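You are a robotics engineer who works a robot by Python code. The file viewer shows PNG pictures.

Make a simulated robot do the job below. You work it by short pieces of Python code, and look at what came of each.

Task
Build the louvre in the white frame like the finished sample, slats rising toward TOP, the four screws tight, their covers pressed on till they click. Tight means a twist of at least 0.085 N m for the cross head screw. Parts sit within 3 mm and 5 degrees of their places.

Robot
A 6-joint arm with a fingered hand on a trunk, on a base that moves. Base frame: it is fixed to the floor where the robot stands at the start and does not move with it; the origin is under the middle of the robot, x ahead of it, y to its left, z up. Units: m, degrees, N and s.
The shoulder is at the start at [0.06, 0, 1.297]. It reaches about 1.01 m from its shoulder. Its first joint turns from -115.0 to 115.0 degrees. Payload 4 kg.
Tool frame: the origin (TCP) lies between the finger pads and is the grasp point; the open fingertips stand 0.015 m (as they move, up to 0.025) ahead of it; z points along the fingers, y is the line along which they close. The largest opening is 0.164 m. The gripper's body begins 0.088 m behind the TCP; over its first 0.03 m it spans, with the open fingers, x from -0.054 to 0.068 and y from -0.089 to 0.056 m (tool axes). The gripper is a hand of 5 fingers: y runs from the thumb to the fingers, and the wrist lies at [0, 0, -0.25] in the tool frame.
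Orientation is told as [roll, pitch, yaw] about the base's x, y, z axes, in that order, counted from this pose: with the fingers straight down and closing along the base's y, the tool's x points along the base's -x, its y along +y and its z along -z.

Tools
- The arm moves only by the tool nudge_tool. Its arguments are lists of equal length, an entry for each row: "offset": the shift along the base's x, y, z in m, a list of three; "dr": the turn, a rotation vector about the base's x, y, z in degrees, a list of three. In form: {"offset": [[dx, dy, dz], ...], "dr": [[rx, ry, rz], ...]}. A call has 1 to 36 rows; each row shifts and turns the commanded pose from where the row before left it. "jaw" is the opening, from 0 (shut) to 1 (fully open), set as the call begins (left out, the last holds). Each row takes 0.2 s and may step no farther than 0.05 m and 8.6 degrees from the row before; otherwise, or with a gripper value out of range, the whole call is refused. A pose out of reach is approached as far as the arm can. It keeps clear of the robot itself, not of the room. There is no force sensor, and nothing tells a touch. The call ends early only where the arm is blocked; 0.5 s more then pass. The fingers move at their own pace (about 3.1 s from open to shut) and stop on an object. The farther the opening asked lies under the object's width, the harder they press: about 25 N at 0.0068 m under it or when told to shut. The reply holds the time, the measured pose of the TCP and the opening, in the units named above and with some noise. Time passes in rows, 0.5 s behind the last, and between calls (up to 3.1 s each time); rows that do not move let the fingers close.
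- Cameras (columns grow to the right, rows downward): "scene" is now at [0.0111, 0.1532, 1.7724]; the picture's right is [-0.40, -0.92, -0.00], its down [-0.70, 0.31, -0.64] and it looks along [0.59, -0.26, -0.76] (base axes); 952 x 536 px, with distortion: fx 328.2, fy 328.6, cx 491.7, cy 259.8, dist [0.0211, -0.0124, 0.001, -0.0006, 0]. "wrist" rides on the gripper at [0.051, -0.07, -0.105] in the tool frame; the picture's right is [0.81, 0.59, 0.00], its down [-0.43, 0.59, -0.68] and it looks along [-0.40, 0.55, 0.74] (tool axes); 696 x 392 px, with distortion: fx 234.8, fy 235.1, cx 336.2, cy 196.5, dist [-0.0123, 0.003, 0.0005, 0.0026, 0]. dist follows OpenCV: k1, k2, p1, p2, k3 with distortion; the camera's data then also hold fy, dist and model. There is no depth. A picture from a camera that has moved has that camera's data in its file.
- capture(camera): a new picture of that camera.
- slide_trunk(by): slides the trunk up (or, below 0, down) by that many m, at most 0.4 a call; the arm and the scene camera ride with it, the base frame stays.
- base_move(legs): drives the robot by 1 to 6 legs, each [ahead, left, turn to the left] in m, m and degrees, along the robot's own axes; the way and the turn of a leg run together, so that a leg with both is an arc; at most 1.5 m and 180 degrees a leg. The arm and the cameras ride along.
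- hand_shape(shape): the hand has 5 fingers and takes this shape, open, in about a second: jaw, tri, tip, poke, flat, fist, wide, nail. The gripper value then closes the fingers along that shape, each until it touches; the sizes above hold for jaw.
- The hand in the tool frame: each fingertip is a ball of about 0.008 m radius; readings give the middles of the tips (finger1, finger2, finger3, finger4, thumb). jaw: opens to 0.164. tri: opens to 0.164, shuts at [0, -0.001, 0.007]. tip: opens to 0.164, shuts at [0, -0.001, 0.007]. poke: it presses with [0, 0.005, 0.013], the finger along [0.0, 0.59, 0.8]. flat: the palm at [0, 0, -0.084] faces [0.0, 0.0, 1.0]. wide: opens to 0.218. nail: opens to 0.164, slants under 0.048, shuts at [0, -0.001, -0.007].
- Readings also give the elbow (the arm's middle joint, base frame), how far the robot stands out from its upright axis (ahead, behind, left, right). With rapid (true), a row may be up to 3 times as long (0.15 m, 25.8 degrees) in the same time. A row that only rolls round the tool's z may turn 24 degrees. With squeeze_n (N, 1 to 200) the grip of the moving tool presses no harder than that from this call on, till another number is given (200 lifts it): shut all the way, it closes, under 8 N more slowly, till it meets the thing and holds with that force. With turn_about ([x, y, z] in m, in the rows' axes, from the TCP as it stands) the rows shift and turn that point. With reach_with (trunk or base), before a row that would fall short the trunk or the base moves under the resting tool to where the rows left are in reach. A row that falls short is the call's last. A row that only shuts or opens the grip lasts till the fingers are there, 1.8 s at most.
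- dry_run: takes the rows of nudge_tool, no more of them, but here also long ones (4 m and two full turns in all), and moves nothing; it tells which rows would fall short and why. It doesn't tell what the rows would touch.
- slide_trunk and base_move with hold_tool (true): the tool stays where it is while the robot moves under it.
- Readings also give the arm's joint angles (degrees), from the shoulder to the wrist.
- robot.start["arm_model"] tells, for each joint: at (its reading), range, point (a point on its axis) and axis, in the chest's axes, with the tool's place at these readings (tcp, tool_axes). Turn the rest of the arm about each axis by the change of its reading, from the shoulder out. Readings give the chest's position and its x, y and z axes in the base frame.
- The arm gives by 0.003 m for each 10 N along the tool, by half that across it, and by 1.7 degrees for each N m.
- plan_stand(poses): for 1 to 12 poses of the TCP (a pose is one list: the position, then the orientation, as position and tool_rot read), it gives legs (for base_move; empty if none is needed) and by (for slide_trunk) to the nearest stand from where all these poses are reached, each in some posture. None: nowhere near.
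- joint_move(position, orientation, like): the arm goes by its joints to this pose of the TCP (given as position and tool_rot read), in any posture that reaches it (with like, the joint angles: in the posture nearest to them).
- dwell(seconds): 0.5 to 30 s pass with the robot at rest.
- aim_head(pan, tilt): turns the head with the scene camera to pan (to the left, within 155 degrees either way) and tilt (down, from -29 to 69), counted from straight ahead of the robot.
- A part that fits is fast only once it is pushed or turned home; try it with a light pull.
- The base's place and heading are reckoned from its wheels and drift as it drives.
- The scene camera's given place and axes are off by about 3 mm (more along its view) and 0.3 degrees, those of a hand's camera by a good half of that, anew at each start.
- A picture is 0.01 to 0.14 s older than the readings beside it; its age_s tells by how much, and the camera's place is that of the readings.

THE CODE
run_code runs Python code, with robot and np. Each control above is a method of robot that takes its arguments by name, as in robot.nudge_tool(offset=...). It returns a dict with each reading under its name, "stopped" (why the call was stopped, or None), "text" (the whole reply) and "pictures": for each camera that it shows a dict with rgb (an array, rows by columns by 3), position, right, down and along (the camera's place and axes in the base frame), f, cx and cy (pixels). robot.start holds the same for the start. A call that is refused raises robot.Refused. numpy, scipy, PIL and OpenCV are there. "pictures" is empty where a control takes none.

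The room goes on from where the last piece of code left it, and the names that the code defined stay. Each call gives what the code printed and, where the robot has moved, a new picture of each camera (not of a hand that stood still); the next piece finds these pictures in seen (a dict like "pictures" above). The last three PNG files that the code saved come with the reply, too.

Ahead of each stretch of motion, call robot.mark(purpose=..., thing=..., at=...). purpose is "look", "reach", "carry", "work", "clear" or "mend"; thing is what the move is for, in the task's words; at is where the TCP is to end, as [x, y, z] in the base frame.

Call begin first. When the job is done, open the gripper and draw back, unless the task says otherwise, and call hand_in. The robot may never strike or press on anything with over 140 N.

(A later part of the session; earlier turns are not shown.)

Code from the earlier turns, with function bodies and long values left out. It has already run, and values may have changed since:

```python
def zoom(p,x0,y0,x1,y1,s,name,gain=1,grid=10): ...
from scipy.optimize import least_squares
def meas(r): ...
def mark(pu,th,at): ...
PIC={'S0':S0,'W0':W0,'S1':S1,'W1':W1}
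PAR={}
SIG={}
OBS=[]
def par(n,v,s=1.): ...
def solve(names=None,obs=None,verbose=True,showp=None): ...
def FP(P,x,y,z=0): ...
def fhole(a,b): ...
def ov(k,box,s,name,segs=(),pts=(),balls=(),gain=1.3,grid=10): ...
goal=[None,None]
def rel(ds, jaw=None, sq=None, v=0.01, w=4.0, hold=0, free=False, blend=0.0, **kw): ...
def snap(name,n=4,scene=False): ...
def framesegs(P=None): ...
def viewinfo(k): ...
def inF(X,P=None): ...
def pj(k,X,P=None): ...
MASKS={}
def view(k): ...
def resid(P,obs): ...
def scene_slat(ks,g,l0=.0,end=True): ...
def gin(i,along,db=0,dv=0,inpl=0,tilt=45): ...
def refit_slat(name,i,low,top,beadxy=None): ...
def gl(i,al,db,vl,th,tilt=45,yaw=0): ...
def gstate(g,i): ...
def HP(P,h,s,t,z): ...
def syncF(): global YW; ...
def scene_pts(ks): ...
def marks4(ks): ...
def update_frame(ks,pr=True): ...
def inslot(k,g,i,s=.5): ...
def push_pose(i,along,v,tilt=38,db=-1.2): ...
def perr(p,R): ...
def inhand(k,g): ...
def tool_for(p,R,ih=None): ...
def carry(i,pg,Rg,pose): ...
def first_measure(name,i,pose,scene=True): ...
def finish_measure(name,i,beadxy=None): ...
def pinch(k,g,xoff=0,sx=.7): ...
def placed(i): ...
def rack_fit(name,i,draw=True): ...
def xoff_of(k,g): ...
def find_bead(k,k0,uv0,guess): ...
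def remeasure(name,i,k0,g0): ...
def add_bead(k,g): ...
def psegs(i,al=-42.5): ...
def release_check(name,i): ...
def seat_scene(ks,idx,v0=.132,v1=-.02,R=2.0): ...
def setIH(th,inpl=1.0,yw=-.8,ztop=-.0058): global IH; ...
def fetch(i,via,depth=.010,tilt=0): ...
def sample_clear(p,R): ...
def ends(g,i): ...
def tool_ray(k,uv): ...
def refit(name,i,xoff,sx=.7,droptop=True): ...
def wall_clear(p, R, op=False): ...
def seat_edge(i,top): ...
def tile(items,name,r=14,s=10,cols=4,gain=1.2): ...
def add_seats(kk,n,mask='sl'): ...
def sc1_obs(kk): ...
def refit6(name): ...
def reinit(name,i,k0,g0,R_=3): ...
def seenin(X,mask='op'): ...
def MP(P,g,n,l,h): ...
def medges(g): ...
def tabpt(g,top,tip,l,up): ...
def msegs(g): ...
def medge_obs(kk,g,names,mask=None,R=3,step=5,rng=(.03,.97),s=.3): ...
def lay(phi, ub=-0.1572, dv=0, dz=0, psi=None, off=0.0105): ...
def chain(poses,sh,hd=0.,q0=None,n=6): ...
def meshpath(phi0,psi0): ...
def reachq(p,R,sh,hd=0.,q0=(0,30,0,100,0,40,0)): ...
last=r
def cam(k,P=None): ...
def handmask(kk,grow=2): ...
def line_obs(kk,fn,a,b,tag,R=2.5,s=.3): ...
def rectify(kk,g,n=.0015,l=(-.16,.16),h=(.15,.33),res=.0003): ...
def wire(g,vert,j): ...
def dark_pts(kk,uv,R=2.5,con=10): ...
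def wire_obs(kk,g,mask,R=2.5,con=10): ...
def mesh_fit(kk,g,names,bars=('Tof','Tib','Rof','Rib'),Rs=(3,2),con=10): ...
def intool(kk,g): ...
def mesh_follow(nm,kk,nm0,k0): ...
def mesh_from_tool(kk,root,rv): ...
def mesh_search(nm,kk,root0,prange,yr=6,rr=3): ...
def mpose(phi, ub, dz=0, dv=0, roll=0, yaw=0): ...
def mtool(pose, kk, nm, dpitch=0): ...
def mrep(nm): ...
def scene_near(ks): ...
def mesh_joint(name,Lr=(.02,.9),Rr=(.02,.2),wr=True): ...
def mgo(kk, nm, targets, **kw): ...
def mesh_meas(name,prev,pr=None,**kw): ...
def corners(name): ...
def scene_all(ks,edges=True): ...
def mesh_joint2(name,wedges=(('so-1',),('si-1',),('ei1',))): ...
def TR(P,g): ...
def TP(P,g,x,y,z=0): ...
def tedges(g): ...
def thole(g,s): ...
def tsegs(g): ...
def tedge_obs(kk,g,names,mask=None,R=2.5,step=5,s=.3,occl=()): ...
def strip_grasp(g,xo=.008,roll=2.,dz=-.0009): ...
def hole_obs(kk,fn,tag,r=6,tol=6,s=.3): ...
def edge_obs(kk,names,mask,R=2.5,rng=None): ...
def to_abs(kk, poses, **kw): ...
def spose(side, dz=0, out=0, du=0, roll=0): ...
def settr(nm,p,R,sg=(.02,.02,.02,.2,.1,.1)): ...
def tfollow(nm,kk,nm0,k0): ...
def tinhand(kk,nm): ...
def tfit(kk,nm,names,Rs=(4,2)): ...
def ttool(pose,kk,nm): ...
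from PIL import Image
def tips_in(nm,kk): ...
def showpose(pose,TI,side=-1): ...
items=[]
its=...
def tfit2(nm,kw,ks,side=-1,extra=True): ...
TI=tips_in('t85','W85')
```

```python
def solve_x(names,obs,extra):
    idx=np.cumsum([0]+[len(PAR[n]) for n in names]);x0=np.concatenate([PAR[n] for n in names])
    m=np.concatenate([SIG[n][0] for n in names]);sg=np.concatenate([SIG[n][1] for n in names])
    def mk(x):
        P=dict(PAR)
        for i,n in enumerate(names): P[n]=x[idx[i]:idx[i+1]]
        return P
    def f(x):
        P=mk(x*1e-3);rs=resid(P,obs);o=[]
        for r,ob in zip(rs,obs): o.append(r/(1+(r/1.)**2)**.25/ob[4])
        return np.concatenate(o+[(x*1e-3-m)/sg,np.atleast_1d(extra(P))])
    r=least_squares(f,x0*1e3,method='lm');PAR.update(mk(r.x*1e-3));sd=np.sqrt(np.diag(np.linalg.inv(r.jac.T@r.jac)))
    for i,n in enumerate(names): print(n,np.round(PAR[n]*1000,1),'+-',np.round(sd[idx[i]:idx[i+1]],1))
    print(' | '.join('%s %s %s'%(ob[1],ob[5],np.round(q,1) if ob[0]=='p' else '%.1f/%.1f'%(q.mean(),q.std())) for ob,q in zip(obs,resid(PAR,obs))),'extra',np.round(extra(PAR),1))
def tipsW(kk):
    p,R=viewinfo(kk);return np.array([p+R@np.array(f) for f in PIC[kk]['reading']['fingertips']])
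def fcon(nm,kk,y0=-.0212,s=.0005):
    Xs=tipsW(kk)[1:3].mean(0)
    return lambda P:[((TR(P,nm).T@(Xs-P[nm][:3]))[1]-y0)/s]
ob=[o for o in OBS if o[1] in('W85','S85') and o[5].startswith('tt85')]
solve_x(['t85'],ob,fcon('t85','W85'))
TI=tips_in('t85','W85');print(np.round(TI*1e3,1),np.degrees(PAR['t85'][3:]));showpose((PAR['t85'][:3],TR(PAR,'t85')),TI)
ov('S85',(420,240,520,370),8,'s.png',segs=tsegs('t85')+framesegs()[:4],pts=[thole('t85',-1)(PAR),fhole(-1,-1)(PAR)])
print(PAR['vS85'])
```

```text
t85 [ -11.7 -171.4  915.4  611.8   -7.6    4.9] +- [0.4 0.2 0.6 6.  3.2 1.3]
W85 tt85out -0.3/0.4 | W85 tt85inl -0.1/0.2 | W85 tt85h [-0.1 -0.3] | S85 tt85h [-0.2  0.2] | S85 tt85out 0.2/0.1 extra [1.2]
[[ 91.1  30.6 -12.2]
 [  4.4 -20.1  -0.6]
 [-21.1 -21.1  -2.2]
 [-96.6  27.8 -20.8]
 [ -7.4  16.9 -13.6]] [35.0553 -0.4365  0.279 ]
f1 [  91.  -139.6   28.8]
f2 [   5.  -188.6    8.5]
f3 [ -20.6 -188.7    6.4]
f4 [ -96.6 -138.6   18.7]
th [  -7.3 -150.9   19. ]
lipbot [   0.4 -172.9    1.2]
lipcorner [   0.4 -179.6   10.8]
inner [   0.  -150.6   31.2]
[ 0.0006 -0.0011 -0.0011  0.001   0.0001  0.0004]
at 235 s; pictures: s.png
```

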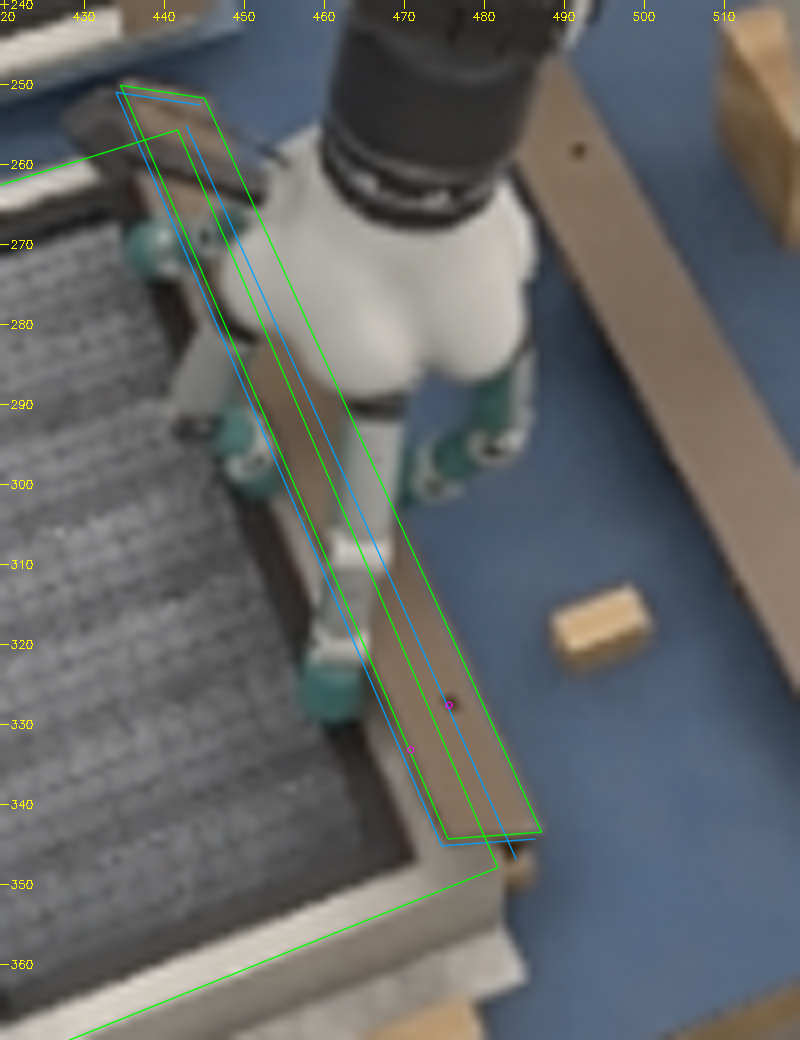

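```python
pose=spose(-1,dz=.0012,out=.0080,roll=35);showpose(pose,TI)
tp=ttool(pose,'W85','t85')
to_abs('W85',[tp],v=.005,w=3.)
snap('86',3,scene=True);print(last['gripper_width'],last['fingertips'])
view('W86');tfollow('t86','W86','t85','W85')
ov('W86',(230,0,696,260),3,'w.png',segs=tsegs('t86')+framesegs()[:4],pts=[thole('t86',1)(PAR)],grid=50)
scene_all('S86');ov('S86',(420,240,520,370),8,'s.png',segs=tsegs('t86')+framesegs()[:4],pts=[thole('t86',-1)(PAR),fhole(-1,-1)(PAR)])
```

```text
f1 [  91.1 -139.1   18.2]
f2 [   4.4 -187.4   -1.4]
f3 [ -21.1 -187.2   -3.3]
f4 [ -96.6 -136.5    9.6]
th [  -7.4 -149.6    9.2]
lipbot [   0.  -171.6   -8.6]
lipcorner [   0.  -178.3    1. ]
inner [   0.  -149.3   21.3]
t 235.7 p [-0.0235 -0.1691  0.9058] off mm [-3.4 -0.5  3.2] deg [ 0.22 -0.32  0.03] w 0.034 stop None
0.034 [[0.1012, -0.0338, -0.0016], [0.0129, 0.0202, 0.0062], [-0.0128, 0.0199, 0.0061], [-0.0957, -0.0324, 0.002], [0.0002, -0.0224, 0.0054]]
at 236 s; pictures: scene, wrist, w.png, s.png
```

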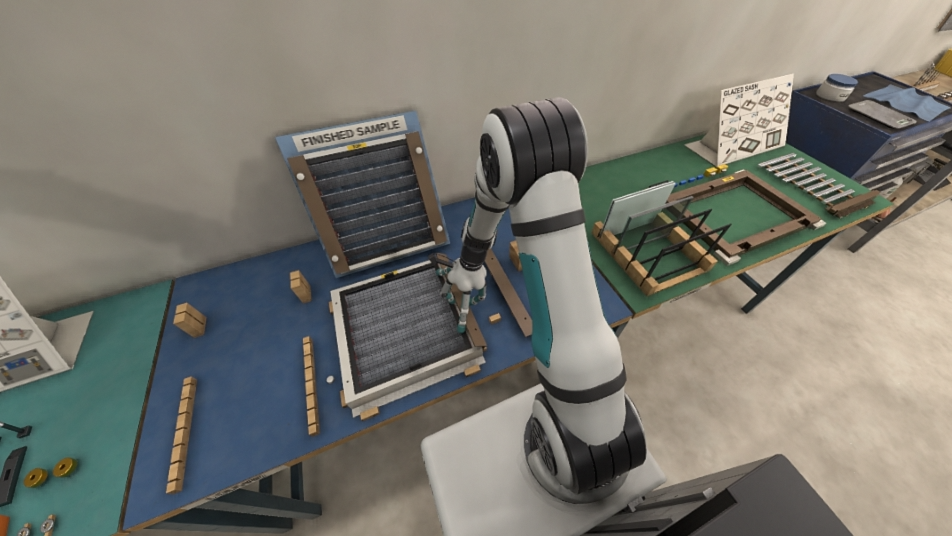

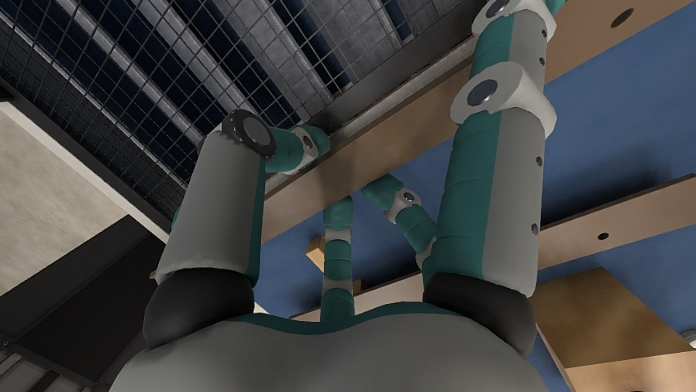

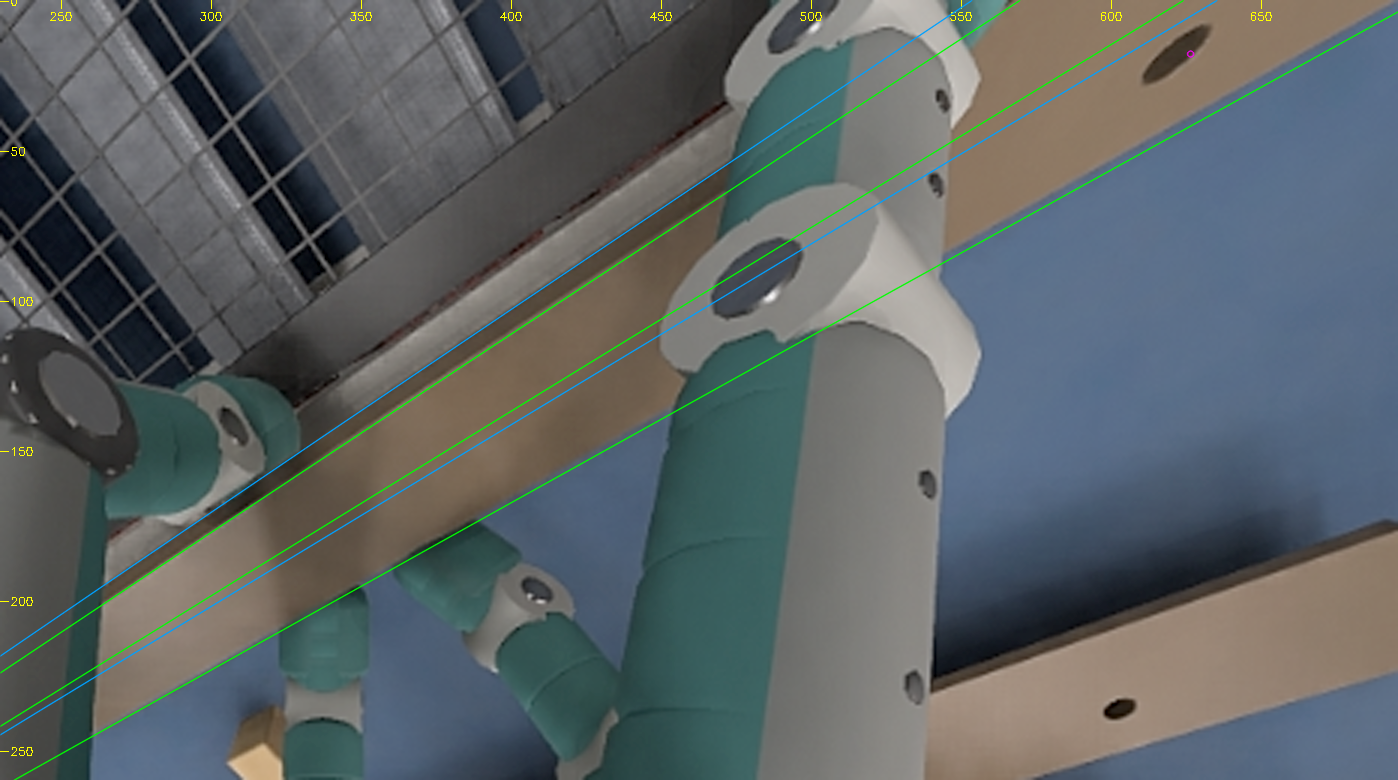

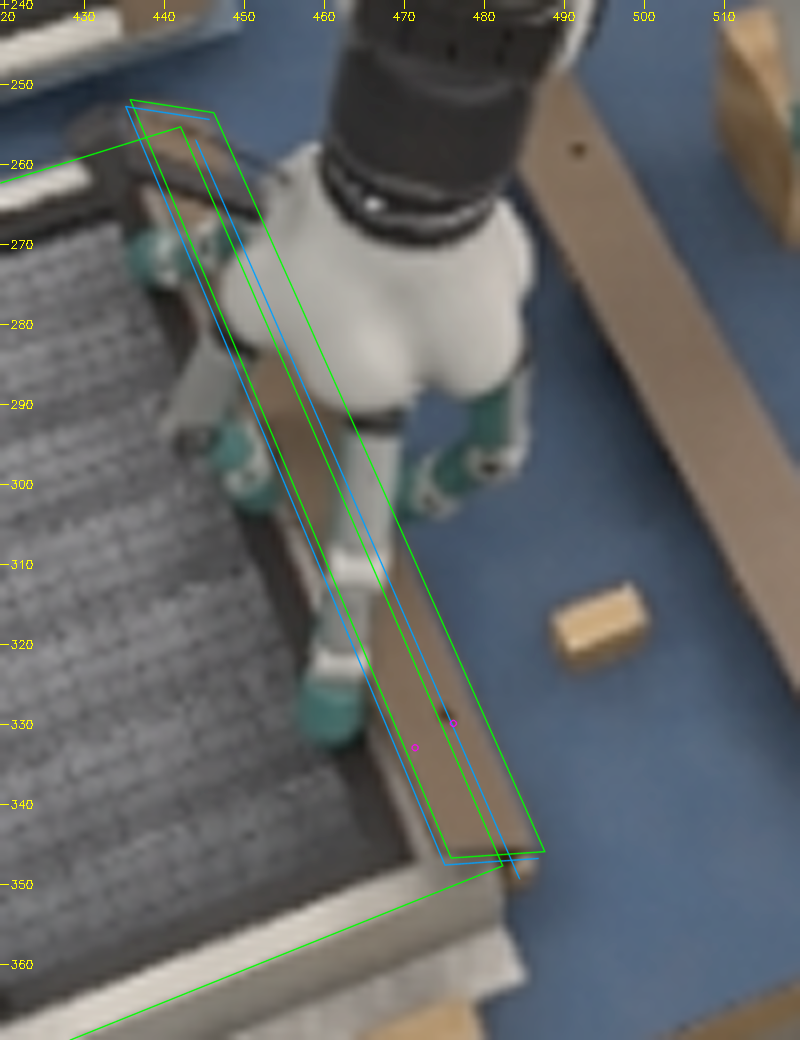

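```python
def reg_r(kk,mask='st',edges=('eo-1','ei-1','si-1'),t2=True,verbose=True):
    view(kk)
    for R_ in(4,2):
        OBS[:]=[o for o in OBS if o[1]!=kk]
        edge_obs(kk,list(edges),MASKS[mask],R=R_)
        if t2:
            hole_obs(kk,thole('t2',1),'s2f',7,8);tedge_obs(kk,'t2',['out'],MASKS[mask],R=R_)
        solve(['v'+kk],[o for o in OBS if o[1]==kk],verbose=verbose and R_==2)
reg_r('W86');print(viewinfo('W86')[0],tp[0],meas(last)[0],viewinfo('W85')[0],meas(PIC['W85']['reading'])[0])
tfollow('t86','W86','t85','W85');tfit2('t86','W86','S86')
ob=[o for o in OBS if o[1] in('W86','S86') and o[5].startswith('tt86')]
solve_x(['t86'],ob,fcon('t86','W86'))
TI=tips_in('t86','W86');print(np.round(TI*1e3,1),np.degrees(PAR['t86'][3:]));showpose((PAR['t86'][:3],TR(PAR,'t86')),TI)
zoom(PIC['S86'],450,310,510,370,14,'s2.png',1.4)
ov('W86',(0,0,696,392),2,'w.png',segs=tsegs('t86')+framesegs()[:4],pts=[thole('t86',1)(PAR)],balls=[(x,.008) for x in tipsW('W86')],grid=50)
```

```text
no eo-1
no ei-1
vW86 [ 2.1 -2.  -0.3  0.6  2.2  0.6] +- [0.4 0.3 0.3 1.8 1.6 1. ]

[-0.0205 -0.169   0.9047] [-0.0201 -0.1686  0.9026] [-0.0224 -0.1677  0.9052] [-0.0198 -0.17    0.9124] [-0.0223 -0.1693  0.9132]
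t86 [ -12.7 -169.7  908.7  641.    12.7   -6.9] +- [ 1.   0.4  1.5 10.6  3.1  1.3]

frame [-0.  -0.2  0. ] deg [36.73  0.73 -0.4 ]
t86 [ -11.7 -170.2  907.1  630.3   11.5   -7.4] +- [0.4 0.2 0.6 5.7 2.9 1.2]
W86 tt86out 0.1/0.1 | W86 tt86inl 0.0/0.1 | W86 tt86h [0. 0.] | S86 tt86h [-0.1  0. ] | S86 tt86out -0.1/0.1 extra [-0.4]
[[  92.6   32.    -9.6]
 [   4.1  -21.5   -0.3]
 [ -21.5  -21.3   -1.4]
 [-104.    28.2  -20.6]
 [  -8.2   18.2  -16. ]] [36.1156  0.6595 -0.4241]
f1 [  93.1 -140.    22.1]
f2 [   4.2 -188.4   -0.8]
f3 [ -21.4 -187.6   -1.3]
f4 [-103.6 -135.9   13.3]
th [  -7.8 -147.    10. ]
lipbot [   0.1 -171.3   -7.1]
lipcorner [   0.2 -178.2    2.3]
inner [   0.5 -149.5   23.3]
at 236 s; pictures: s2.png, w.png
```

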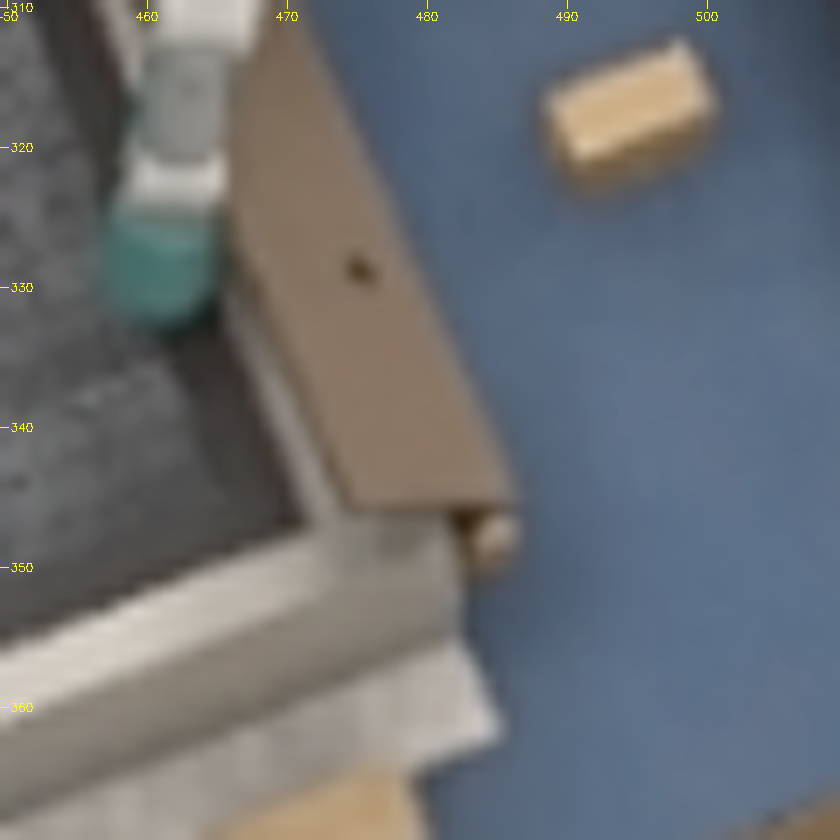

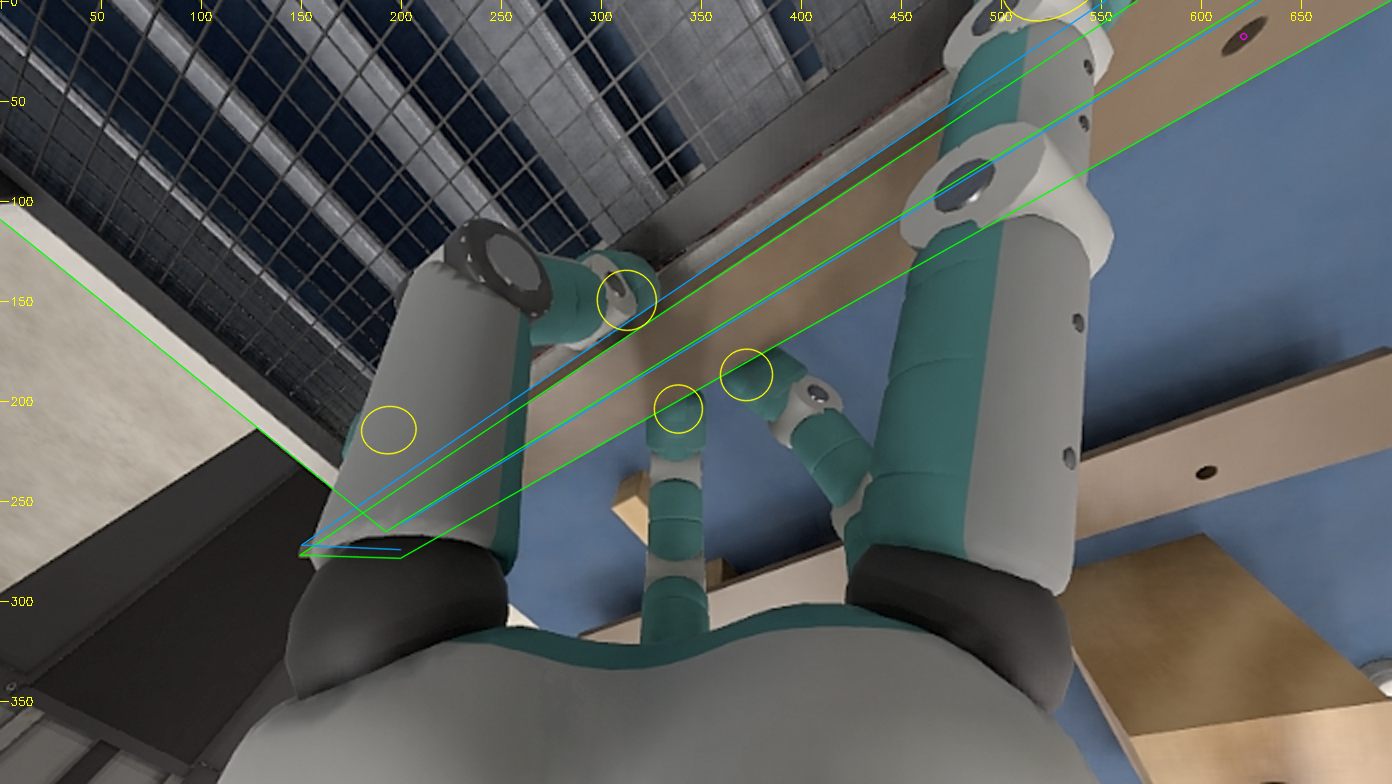

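```python
mark('mend','right strip',goal[0]+[0,.006,0])
rel([(np.array([0,.001,.0012]),None)],jaw=.25,v=.004)
snap('87',3,scene=True);print(last['gripper_width'],last['fingertips'])
zoom(PIC['S87'],420,240,520,370,8,'s2.png',1.4)
Image.fromarray(np.clip(PIC['W87']['rgb'],0,255).astype(np.uint8)).resize((1392,784),Image.LANCZOS).save('w.png')
```

```text
t 236.6 p [-0.0217 -0.1677  0.9052] off mm [-1.6 -0.1  1.4] deg [0.38 0.19 0.03] w 0.0389 stop None
0.0389 [[0.0999, -0.0343, -0.0008], [0.014, 0.023, 0.0052], [-0.0134, 0.0218, 0.0069], [-0.0957, -0.0324, 0.002], [-0.0002, -0.0233, 0.0043]]
at 237 s; pictures: scene, wrist, s2.png, w.png
```

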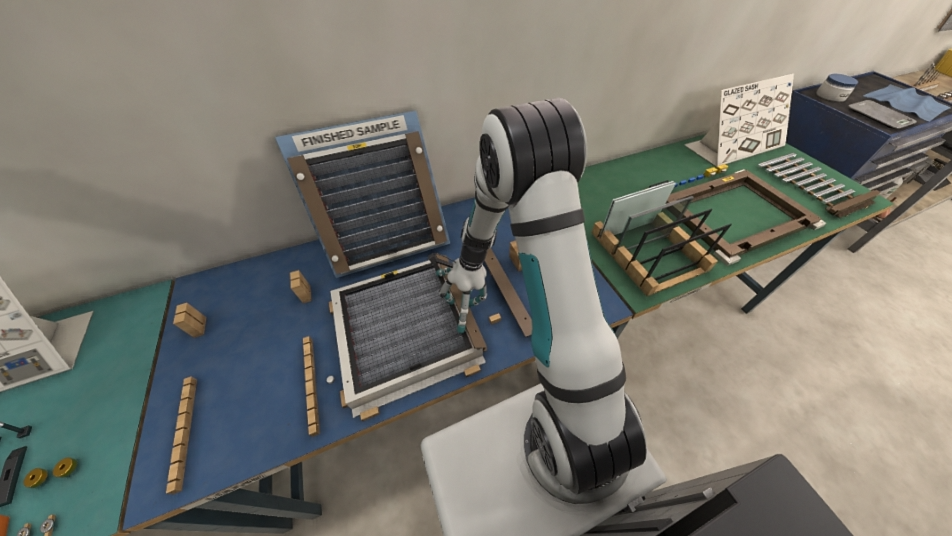

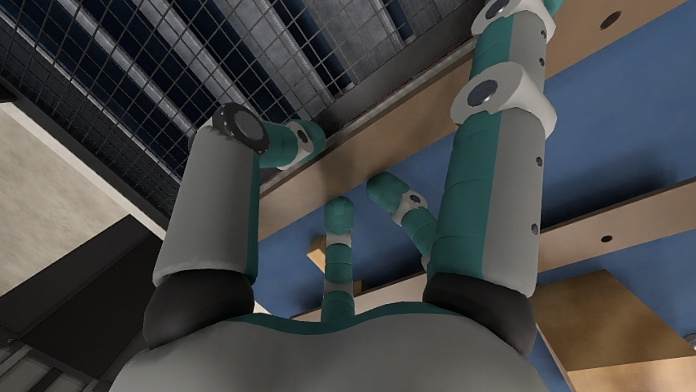

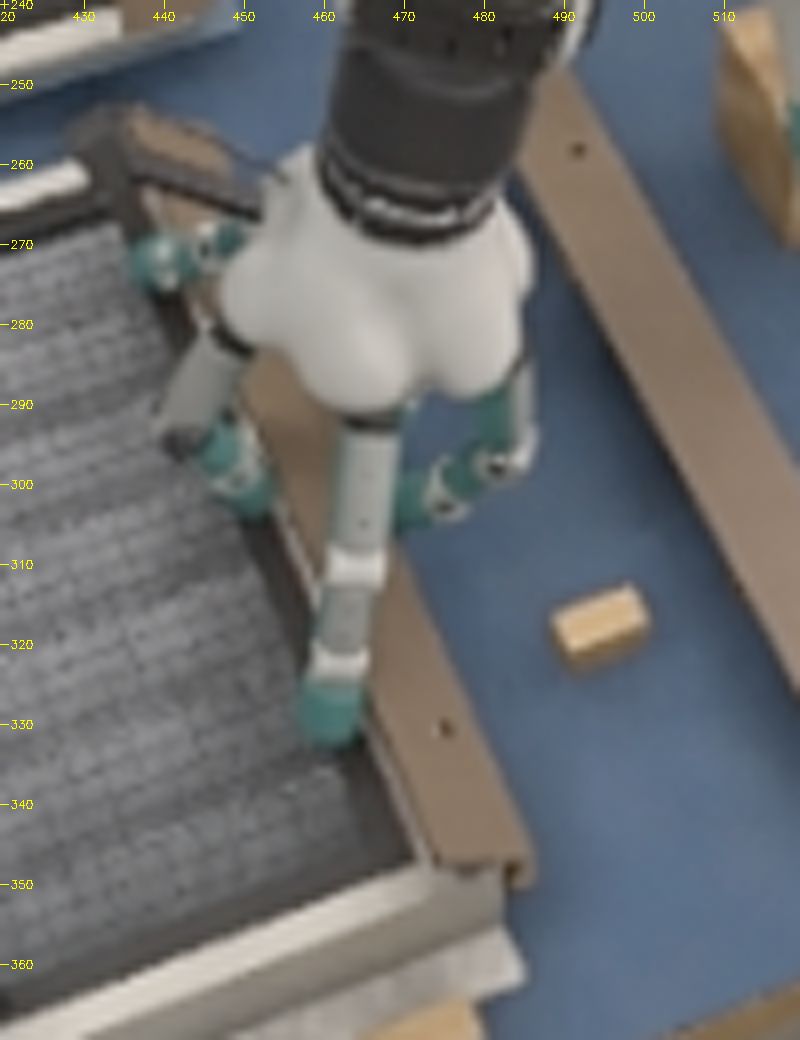

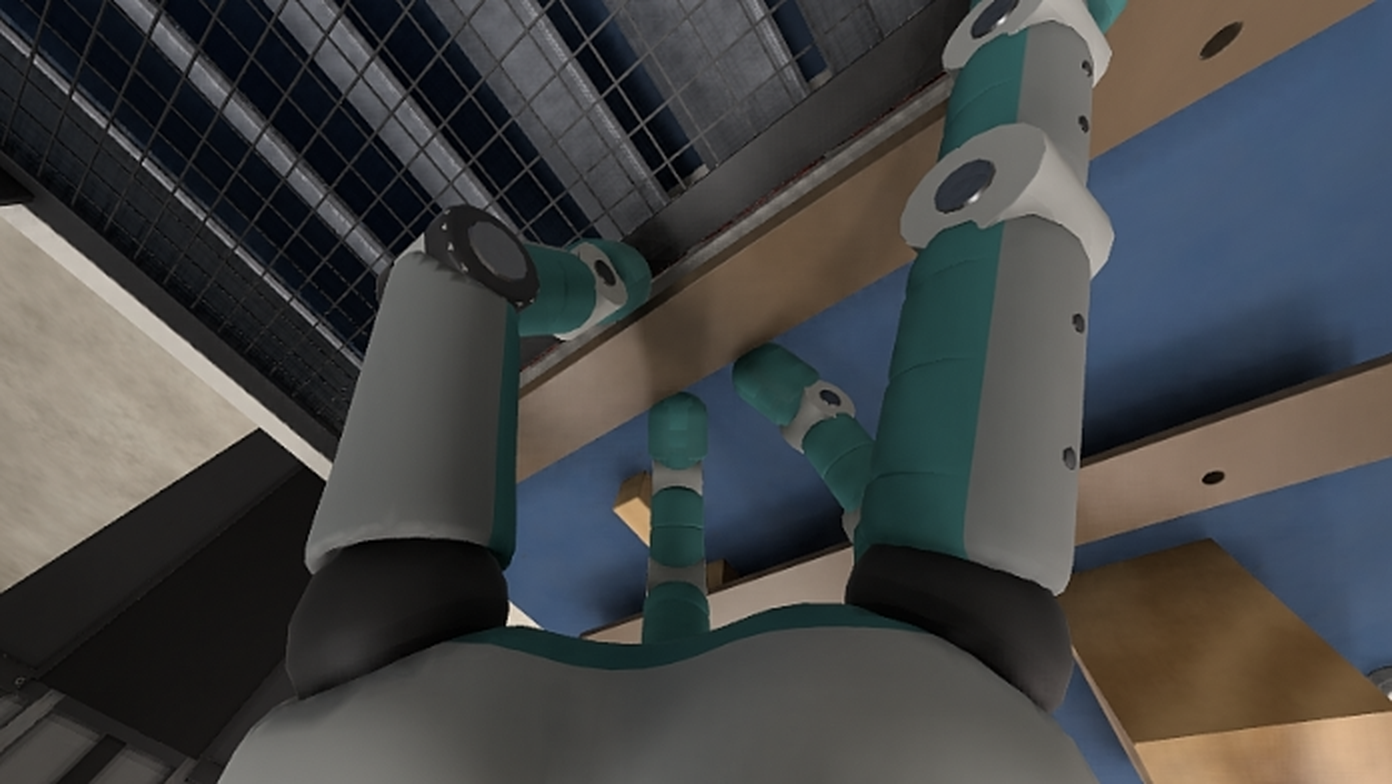

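```python
reg_r('W87');scene_all('S87')
tfollow('t87','W87','t86','W86');PAR['t87'][2]-=.005;SIG['t87']=(PAR['t87'].copy(),SIG['t87'][1])
def wcon(nm,side=-1,s=.0004):
    def f(P):
        o=[]
        for x in(-.16,.16):
            q=TR(P,nm).T@(FP(P,x,side*.170,0)-P[nm][:3]);o.append((q[2]+P['td'][3])/s)
        return o
    return f
kw,ks,nm='W87','S87','t87'
for R_ in(6,3,2):
    OBS[:]=[o for o in OBS if not(o[1] in(kw,ks) and o[5].startswith('t'+nm))]
    tedge_obs(kw,nm,['out',('inl',(.3,.75))] if R_<6 else ['out'],MASKS['st'],R=R_);hole_obs(kw,thole(nm,1),'t'+nm+'h',14,16)
    hole_obs(ks,thole(nm,-1),'t'+nm+'h',2,2,.15);tedge_obs(ks,nm,[('out',(.02,.35))],None,R=1.5,step=3,s=.2)
    solve_x([nm],[o for o in OBS if o[1] in(kw,ks) and o[5].startswith('t'+nm)],wcon(nm))
TI=tips_in(nm,kw);print(np.round(TI*1e3,1),np.degrees(PAR[nm][3:]));showpose((PAR[nm][:3],TR(PAR,nm)),TI)
ov(kw,(0,0,696,392),2,'w.png',segs=tsegs(nm)+framesegs()[:4],pts=[thole(nm,1)(PAR)],balls=[(x,.008) for x in tipsW(kw)],grid=50)
ov(ks,(450,310,510,370),14,'s.png',segs=tsegs(nm)+framesegs()[:4],pts=[thole(nm,-1)(PAR)])
```

```text
vW87 [ 1.2 -0.8  0.8 -0.1  2.1  1. ] +- [0.4 0.3 0.3 1.8 1.5 0.9]

t87 [ -11.6 -169.8  898.9  614.1    0.8   -5.4] +- [ 0.3  0.2  0.4 11.6  2.1  1.2]
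W87 tt87out -0.0/0.1 | W87 tt87h [0.1 0.1] | S87 tt87h [-0.1  0.1] | S87 tt87out -0.0/0.0 extra [0.1 0. ]
t87 [ -11.7 -169.7  899.   603.     0.9   -5.7] +- [0.3 0.1 0.4 5.7 2.1 1.1]
W87 tt87out -0.1/0.1 | W87 tt87inl -0.0/0.1 | W87 tt87h [-0.1 -0.1] | S87 tt87h [-0.2  0.1] | S87 tt87out -0.0/0.1 extra [0.2 0. ]
t87 [ -11.7 -169.7  899.   603.1    0.9   -5.7] +- [0.3 0.1 0.4 5.7 2.1 1.1]
W87 tt87out -0.1/0.1 | W87 tt87inl -0.0/0.1 | W87 tt87h [-0.1 -0.1] | S87 tt87h [-0.2  0.1] | S87 tt87out -0.0/0.1 extra [0.2 0. ]
[[  91.6   35.5   -5.3]
 [   4.9  -19.6    6.7]
 [ -22.4  -18.9    4. ]
 [-103.9   34.4  -12.4]
 [  -8.5   24.2   -8.9]] [34.5559  0.0524 -0.328 ]
f1 [  92.  -138.7   19.8]
f2 [   5.2 -190.7   -1.5]
f3 [ -22.1 -188.5   -3.3]
f4 [-103.5 -135.2   13.5]
th [  -8.1 -145.7   10.5]
lipbot [   0.3 -171.3  -15.1]
lipcorner [   0.3 -178.    -5.5]
inner [   0.4 -148.7   14.6]
at 237 s; pictures: w.png, s.png
```

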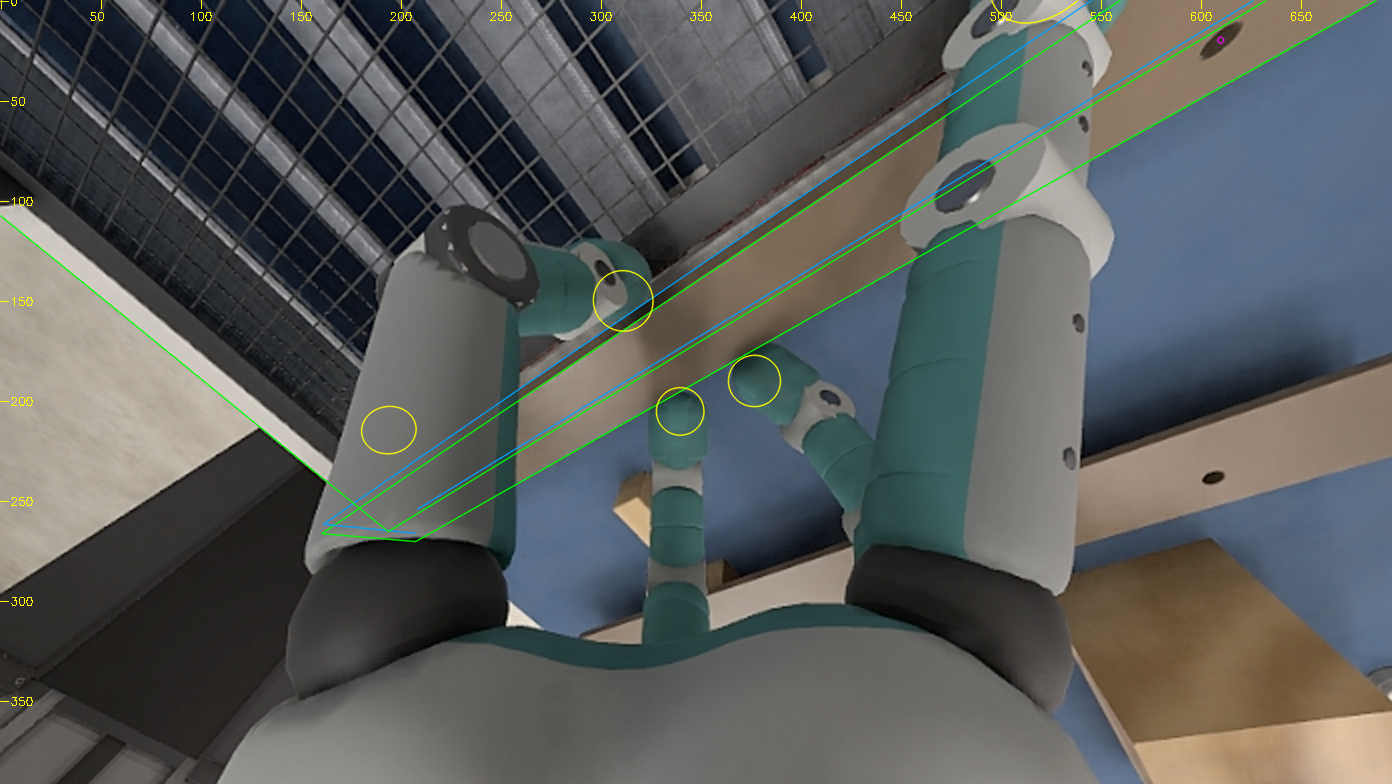

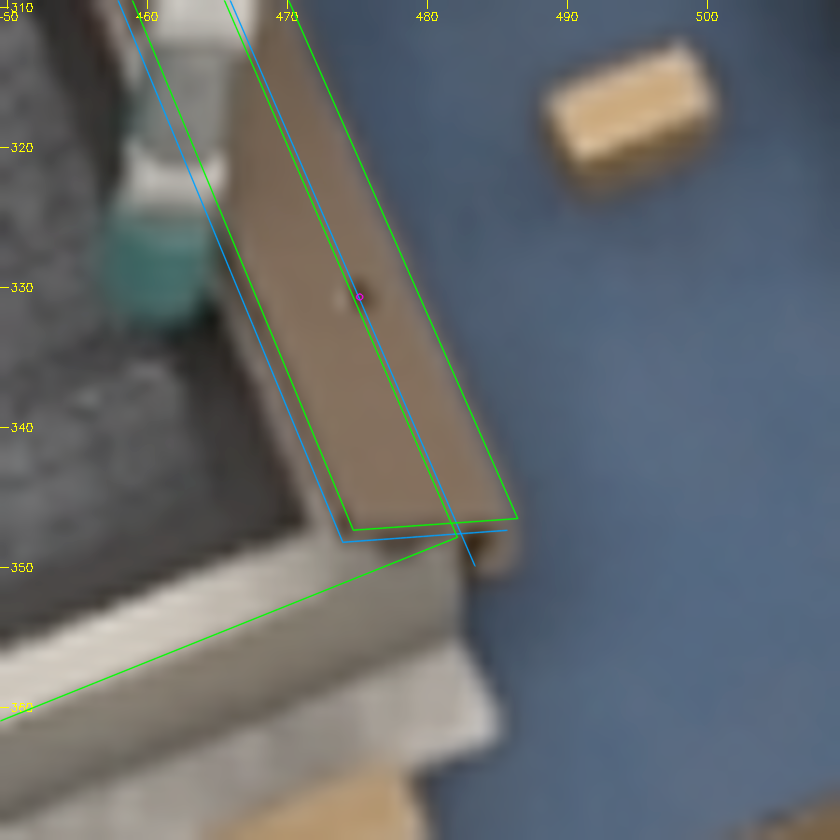

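```python
rel([(np.array([0,.002,.0005]),None)],jaw=.275,v=.004)
snap('88',3,scene=True);print(last['gripper_width'],last['fingertips'])
zoom(PIC['S88'],420,240,520,370,8,'s2.png',1.4)
Image.fromarray(np.clip(PIC['W88']['rgb'],0,255).astype(np.uint8)).resize((1392,784),Image.LANCZOS).save('w.png')
```

```text
t 237.5 p [-0.0229 -0.1671  0.9042] off mm [-2.9 -1.6 -0.1] deg [ 0.32  0.33 -0.03] w 0.0457 stop None
0.0457 [[0.0967, -0.0316, 0.0021], [0.0174, 0.025, 0.0056], [-0.0172, 0.0251, 0.0062], [-0.0957, -0.0324, 0.002], [0.0001, -0.0276, 0.0046]]
at 237 s; pictures: scene, wrist, s2.png, w.png
```

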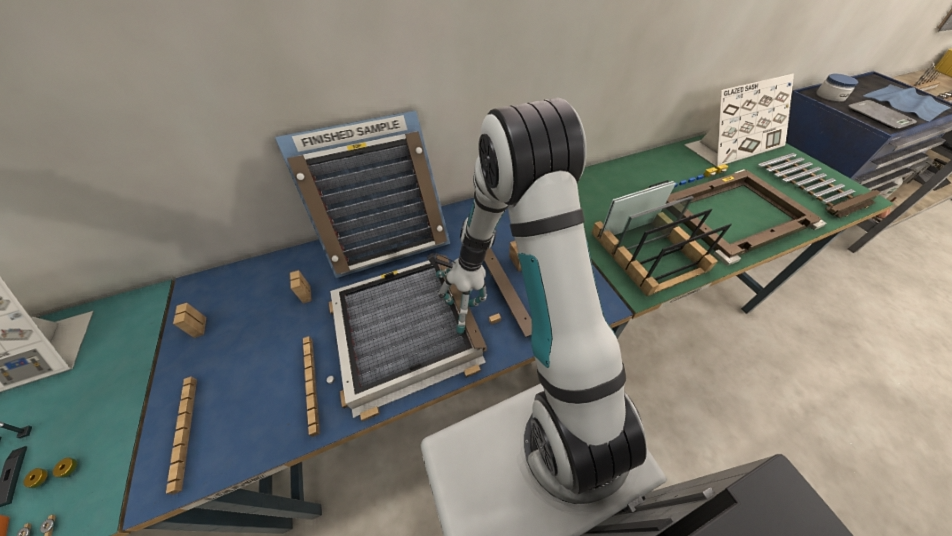

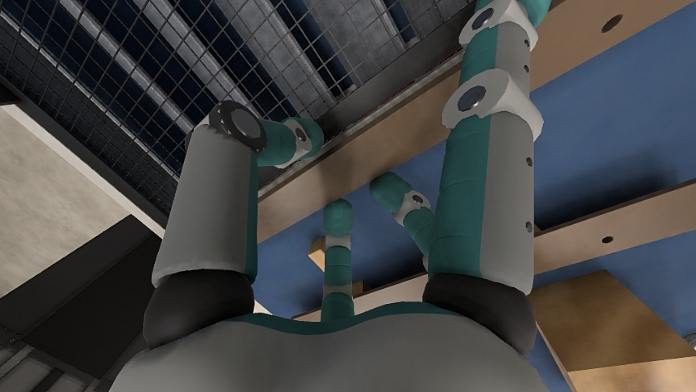

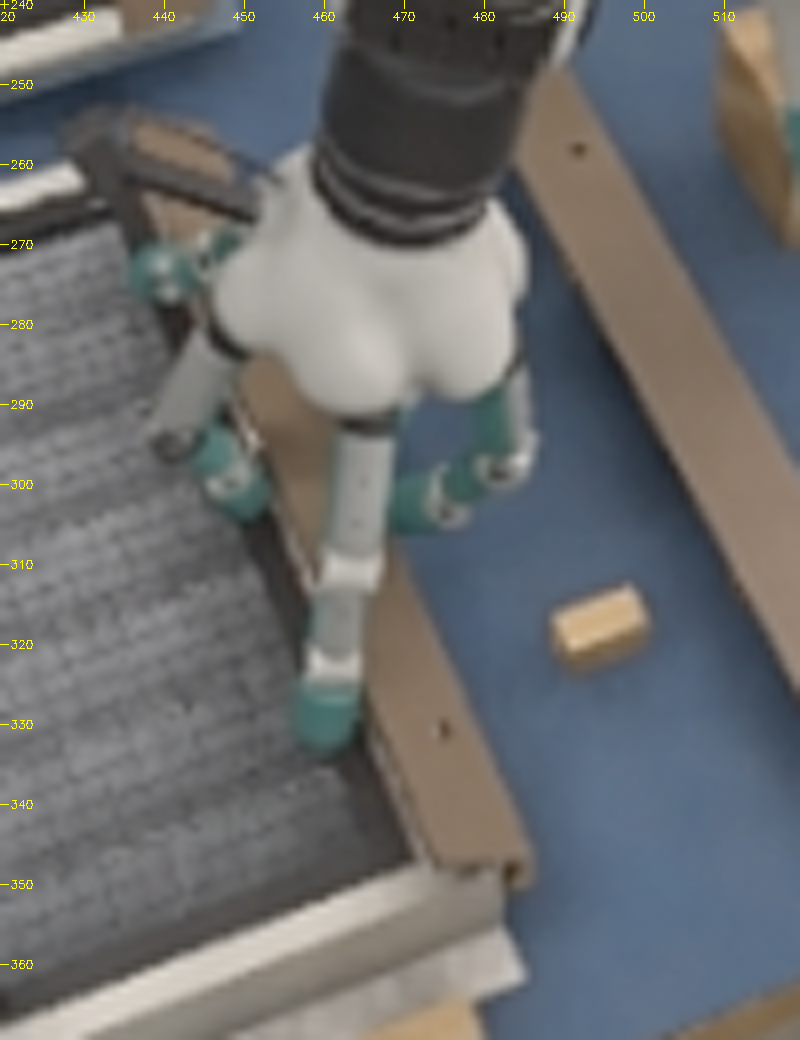

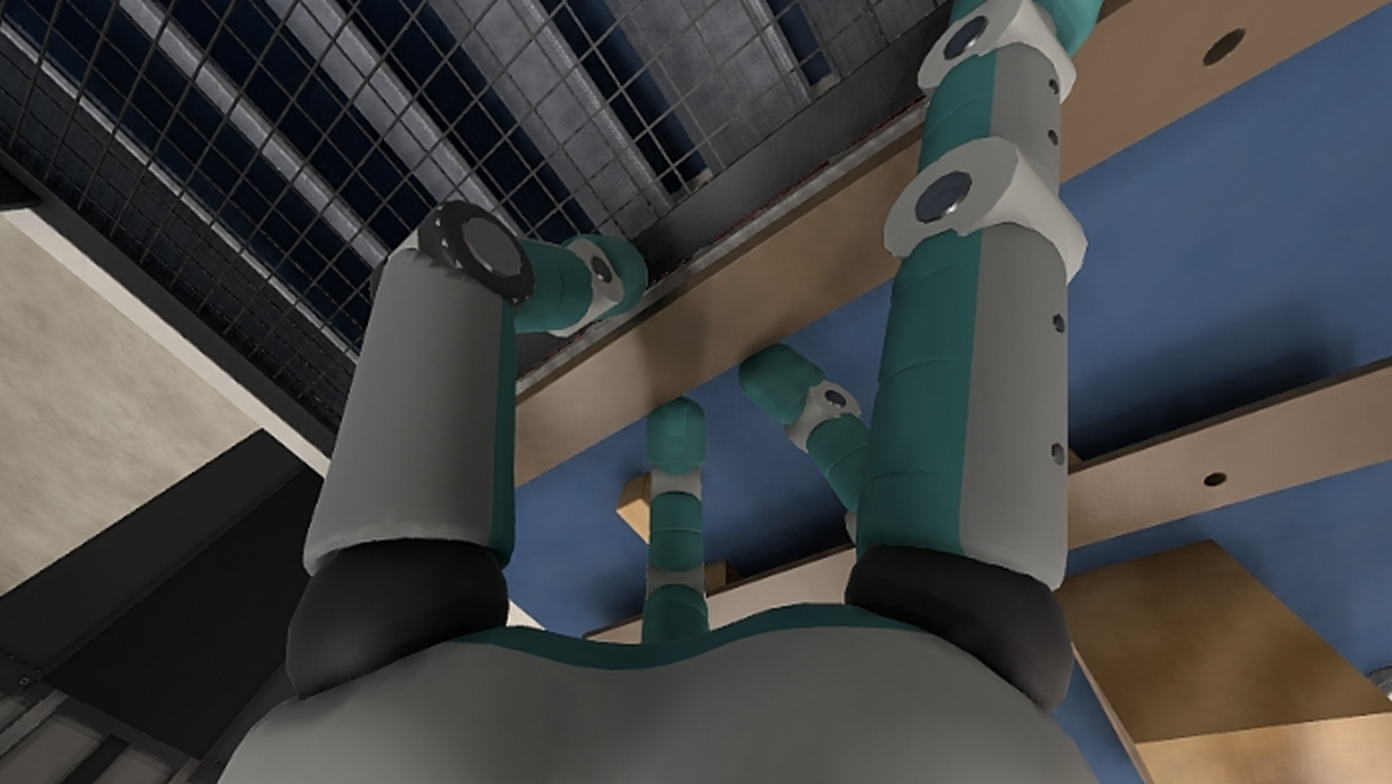

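```python
def fit_on_wall(n,n0,side=-1,Rs=(5,3,2),con=None):
    kw,ks,nm='W'+n,'S'+n,'t'+n
    par(nm,PAR['t'+n0].copy(),(.02,.02,.02,.5,.1,.1))
    for R_ in Rs:
        OBS[:]=[o for o in OBS if not(o[1] in(kw,ks) and o[5].startswith('t'+nm))]
        tedge_obs(kw,nm,['out',('inl',(.3,.75))] if R_<5 else ['out'],MASKS['st'],R=R_);hole_obs(kw,thole(nm,1),'t'+nm+'h',14,16)
        hole_obs(ks,thole(nm,side),'t'+nm+'h',2,2,.15);tedge_obs(ks,nm,[('out',(.02,.35))],None,R=1.5,step=3,s=.2)
        solve_x([nm],[o for o in OBS if o[1] in(kw,ks) and o[5].startswith('t'+nm)],con or wcon(nm,side))
    TI=tips_in(nm,kw);print(np.round(TI*1e3,1),np.degrees(PAR[nm][3:]));showpose((PAR[nm][:3],TR(PAR,nm)),TI)
reg_r('W88');scene_all('S88');fit_on_wall('88','87',Rs=(3,2))
kw,ks,nm='W88','S88','t88'
ov(kw,(230,60,460,260),6,'w.png',segs=tsegs(nm),balls=[(x,.008) for x in tipsW(kw)],grid=20,gain=1.6)
zoom(PIC[ks],460,325,500,360,24,'s2.png',1.5)
```

```text
vW88 [ 1.  -1.4 -1.   0.2  3.2  1.3] +- [0.4 0.3 0.3 1.8 1.6 0.9]

t88 [ -11.8 -169.4  899.2  588.7    1.4   -6.8] +- [0.3 0.1 0.4 5.7 2.1 1.1]
W88 tt88out -0.0/0.1 | W88 tt88inl -0.0/0.1 | W88 tt88h [-0.1 -0.1] | S88 tt88h [-0.1  0. ] | S88 tt88out -0.0/0.0 extra [ 0.1 -0.1]
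t88 [ -11.8 -169.4  899.2  588.9    1.4   -6.8] +- [0.3 0.1 0.4 5.8 2.1 1.1]
W88 tt88out -0.0/0.1 | W88 tt88inl -0.0/0.1 | W88 tt88h [-0.1 -0.1] | S88 tt88h [-0.1  0. ] | S88 tt88out 0.0/0.0 extra [ 0.2 -0.1]
[[  88.3   33.2   -7.5]
 [   8.1  -20.5    6.1]
 [ -26.5  -20.5    4.7]
 [-104.    35.8  -12.6]
 [  -8.3   29.5  -11. ]] [33.7418  0.0804 -0.3924]
f1 [  88.6 -138.9   16.4]
f2 [   8.3 -191.    -2. ]
f3 [ -26.3 -190.1   -3.2]
f4 [-103.7 -133.5   13.8]
th [  -8.  -139.8   11.5]
lipbot [   0.2 -171.3  -14.9]
lipcorner [   0.2 -177.8   -5.2]
inner [   0.3 -148.3   14.5]
at 237 s; pictures: w.png, s2.png
```

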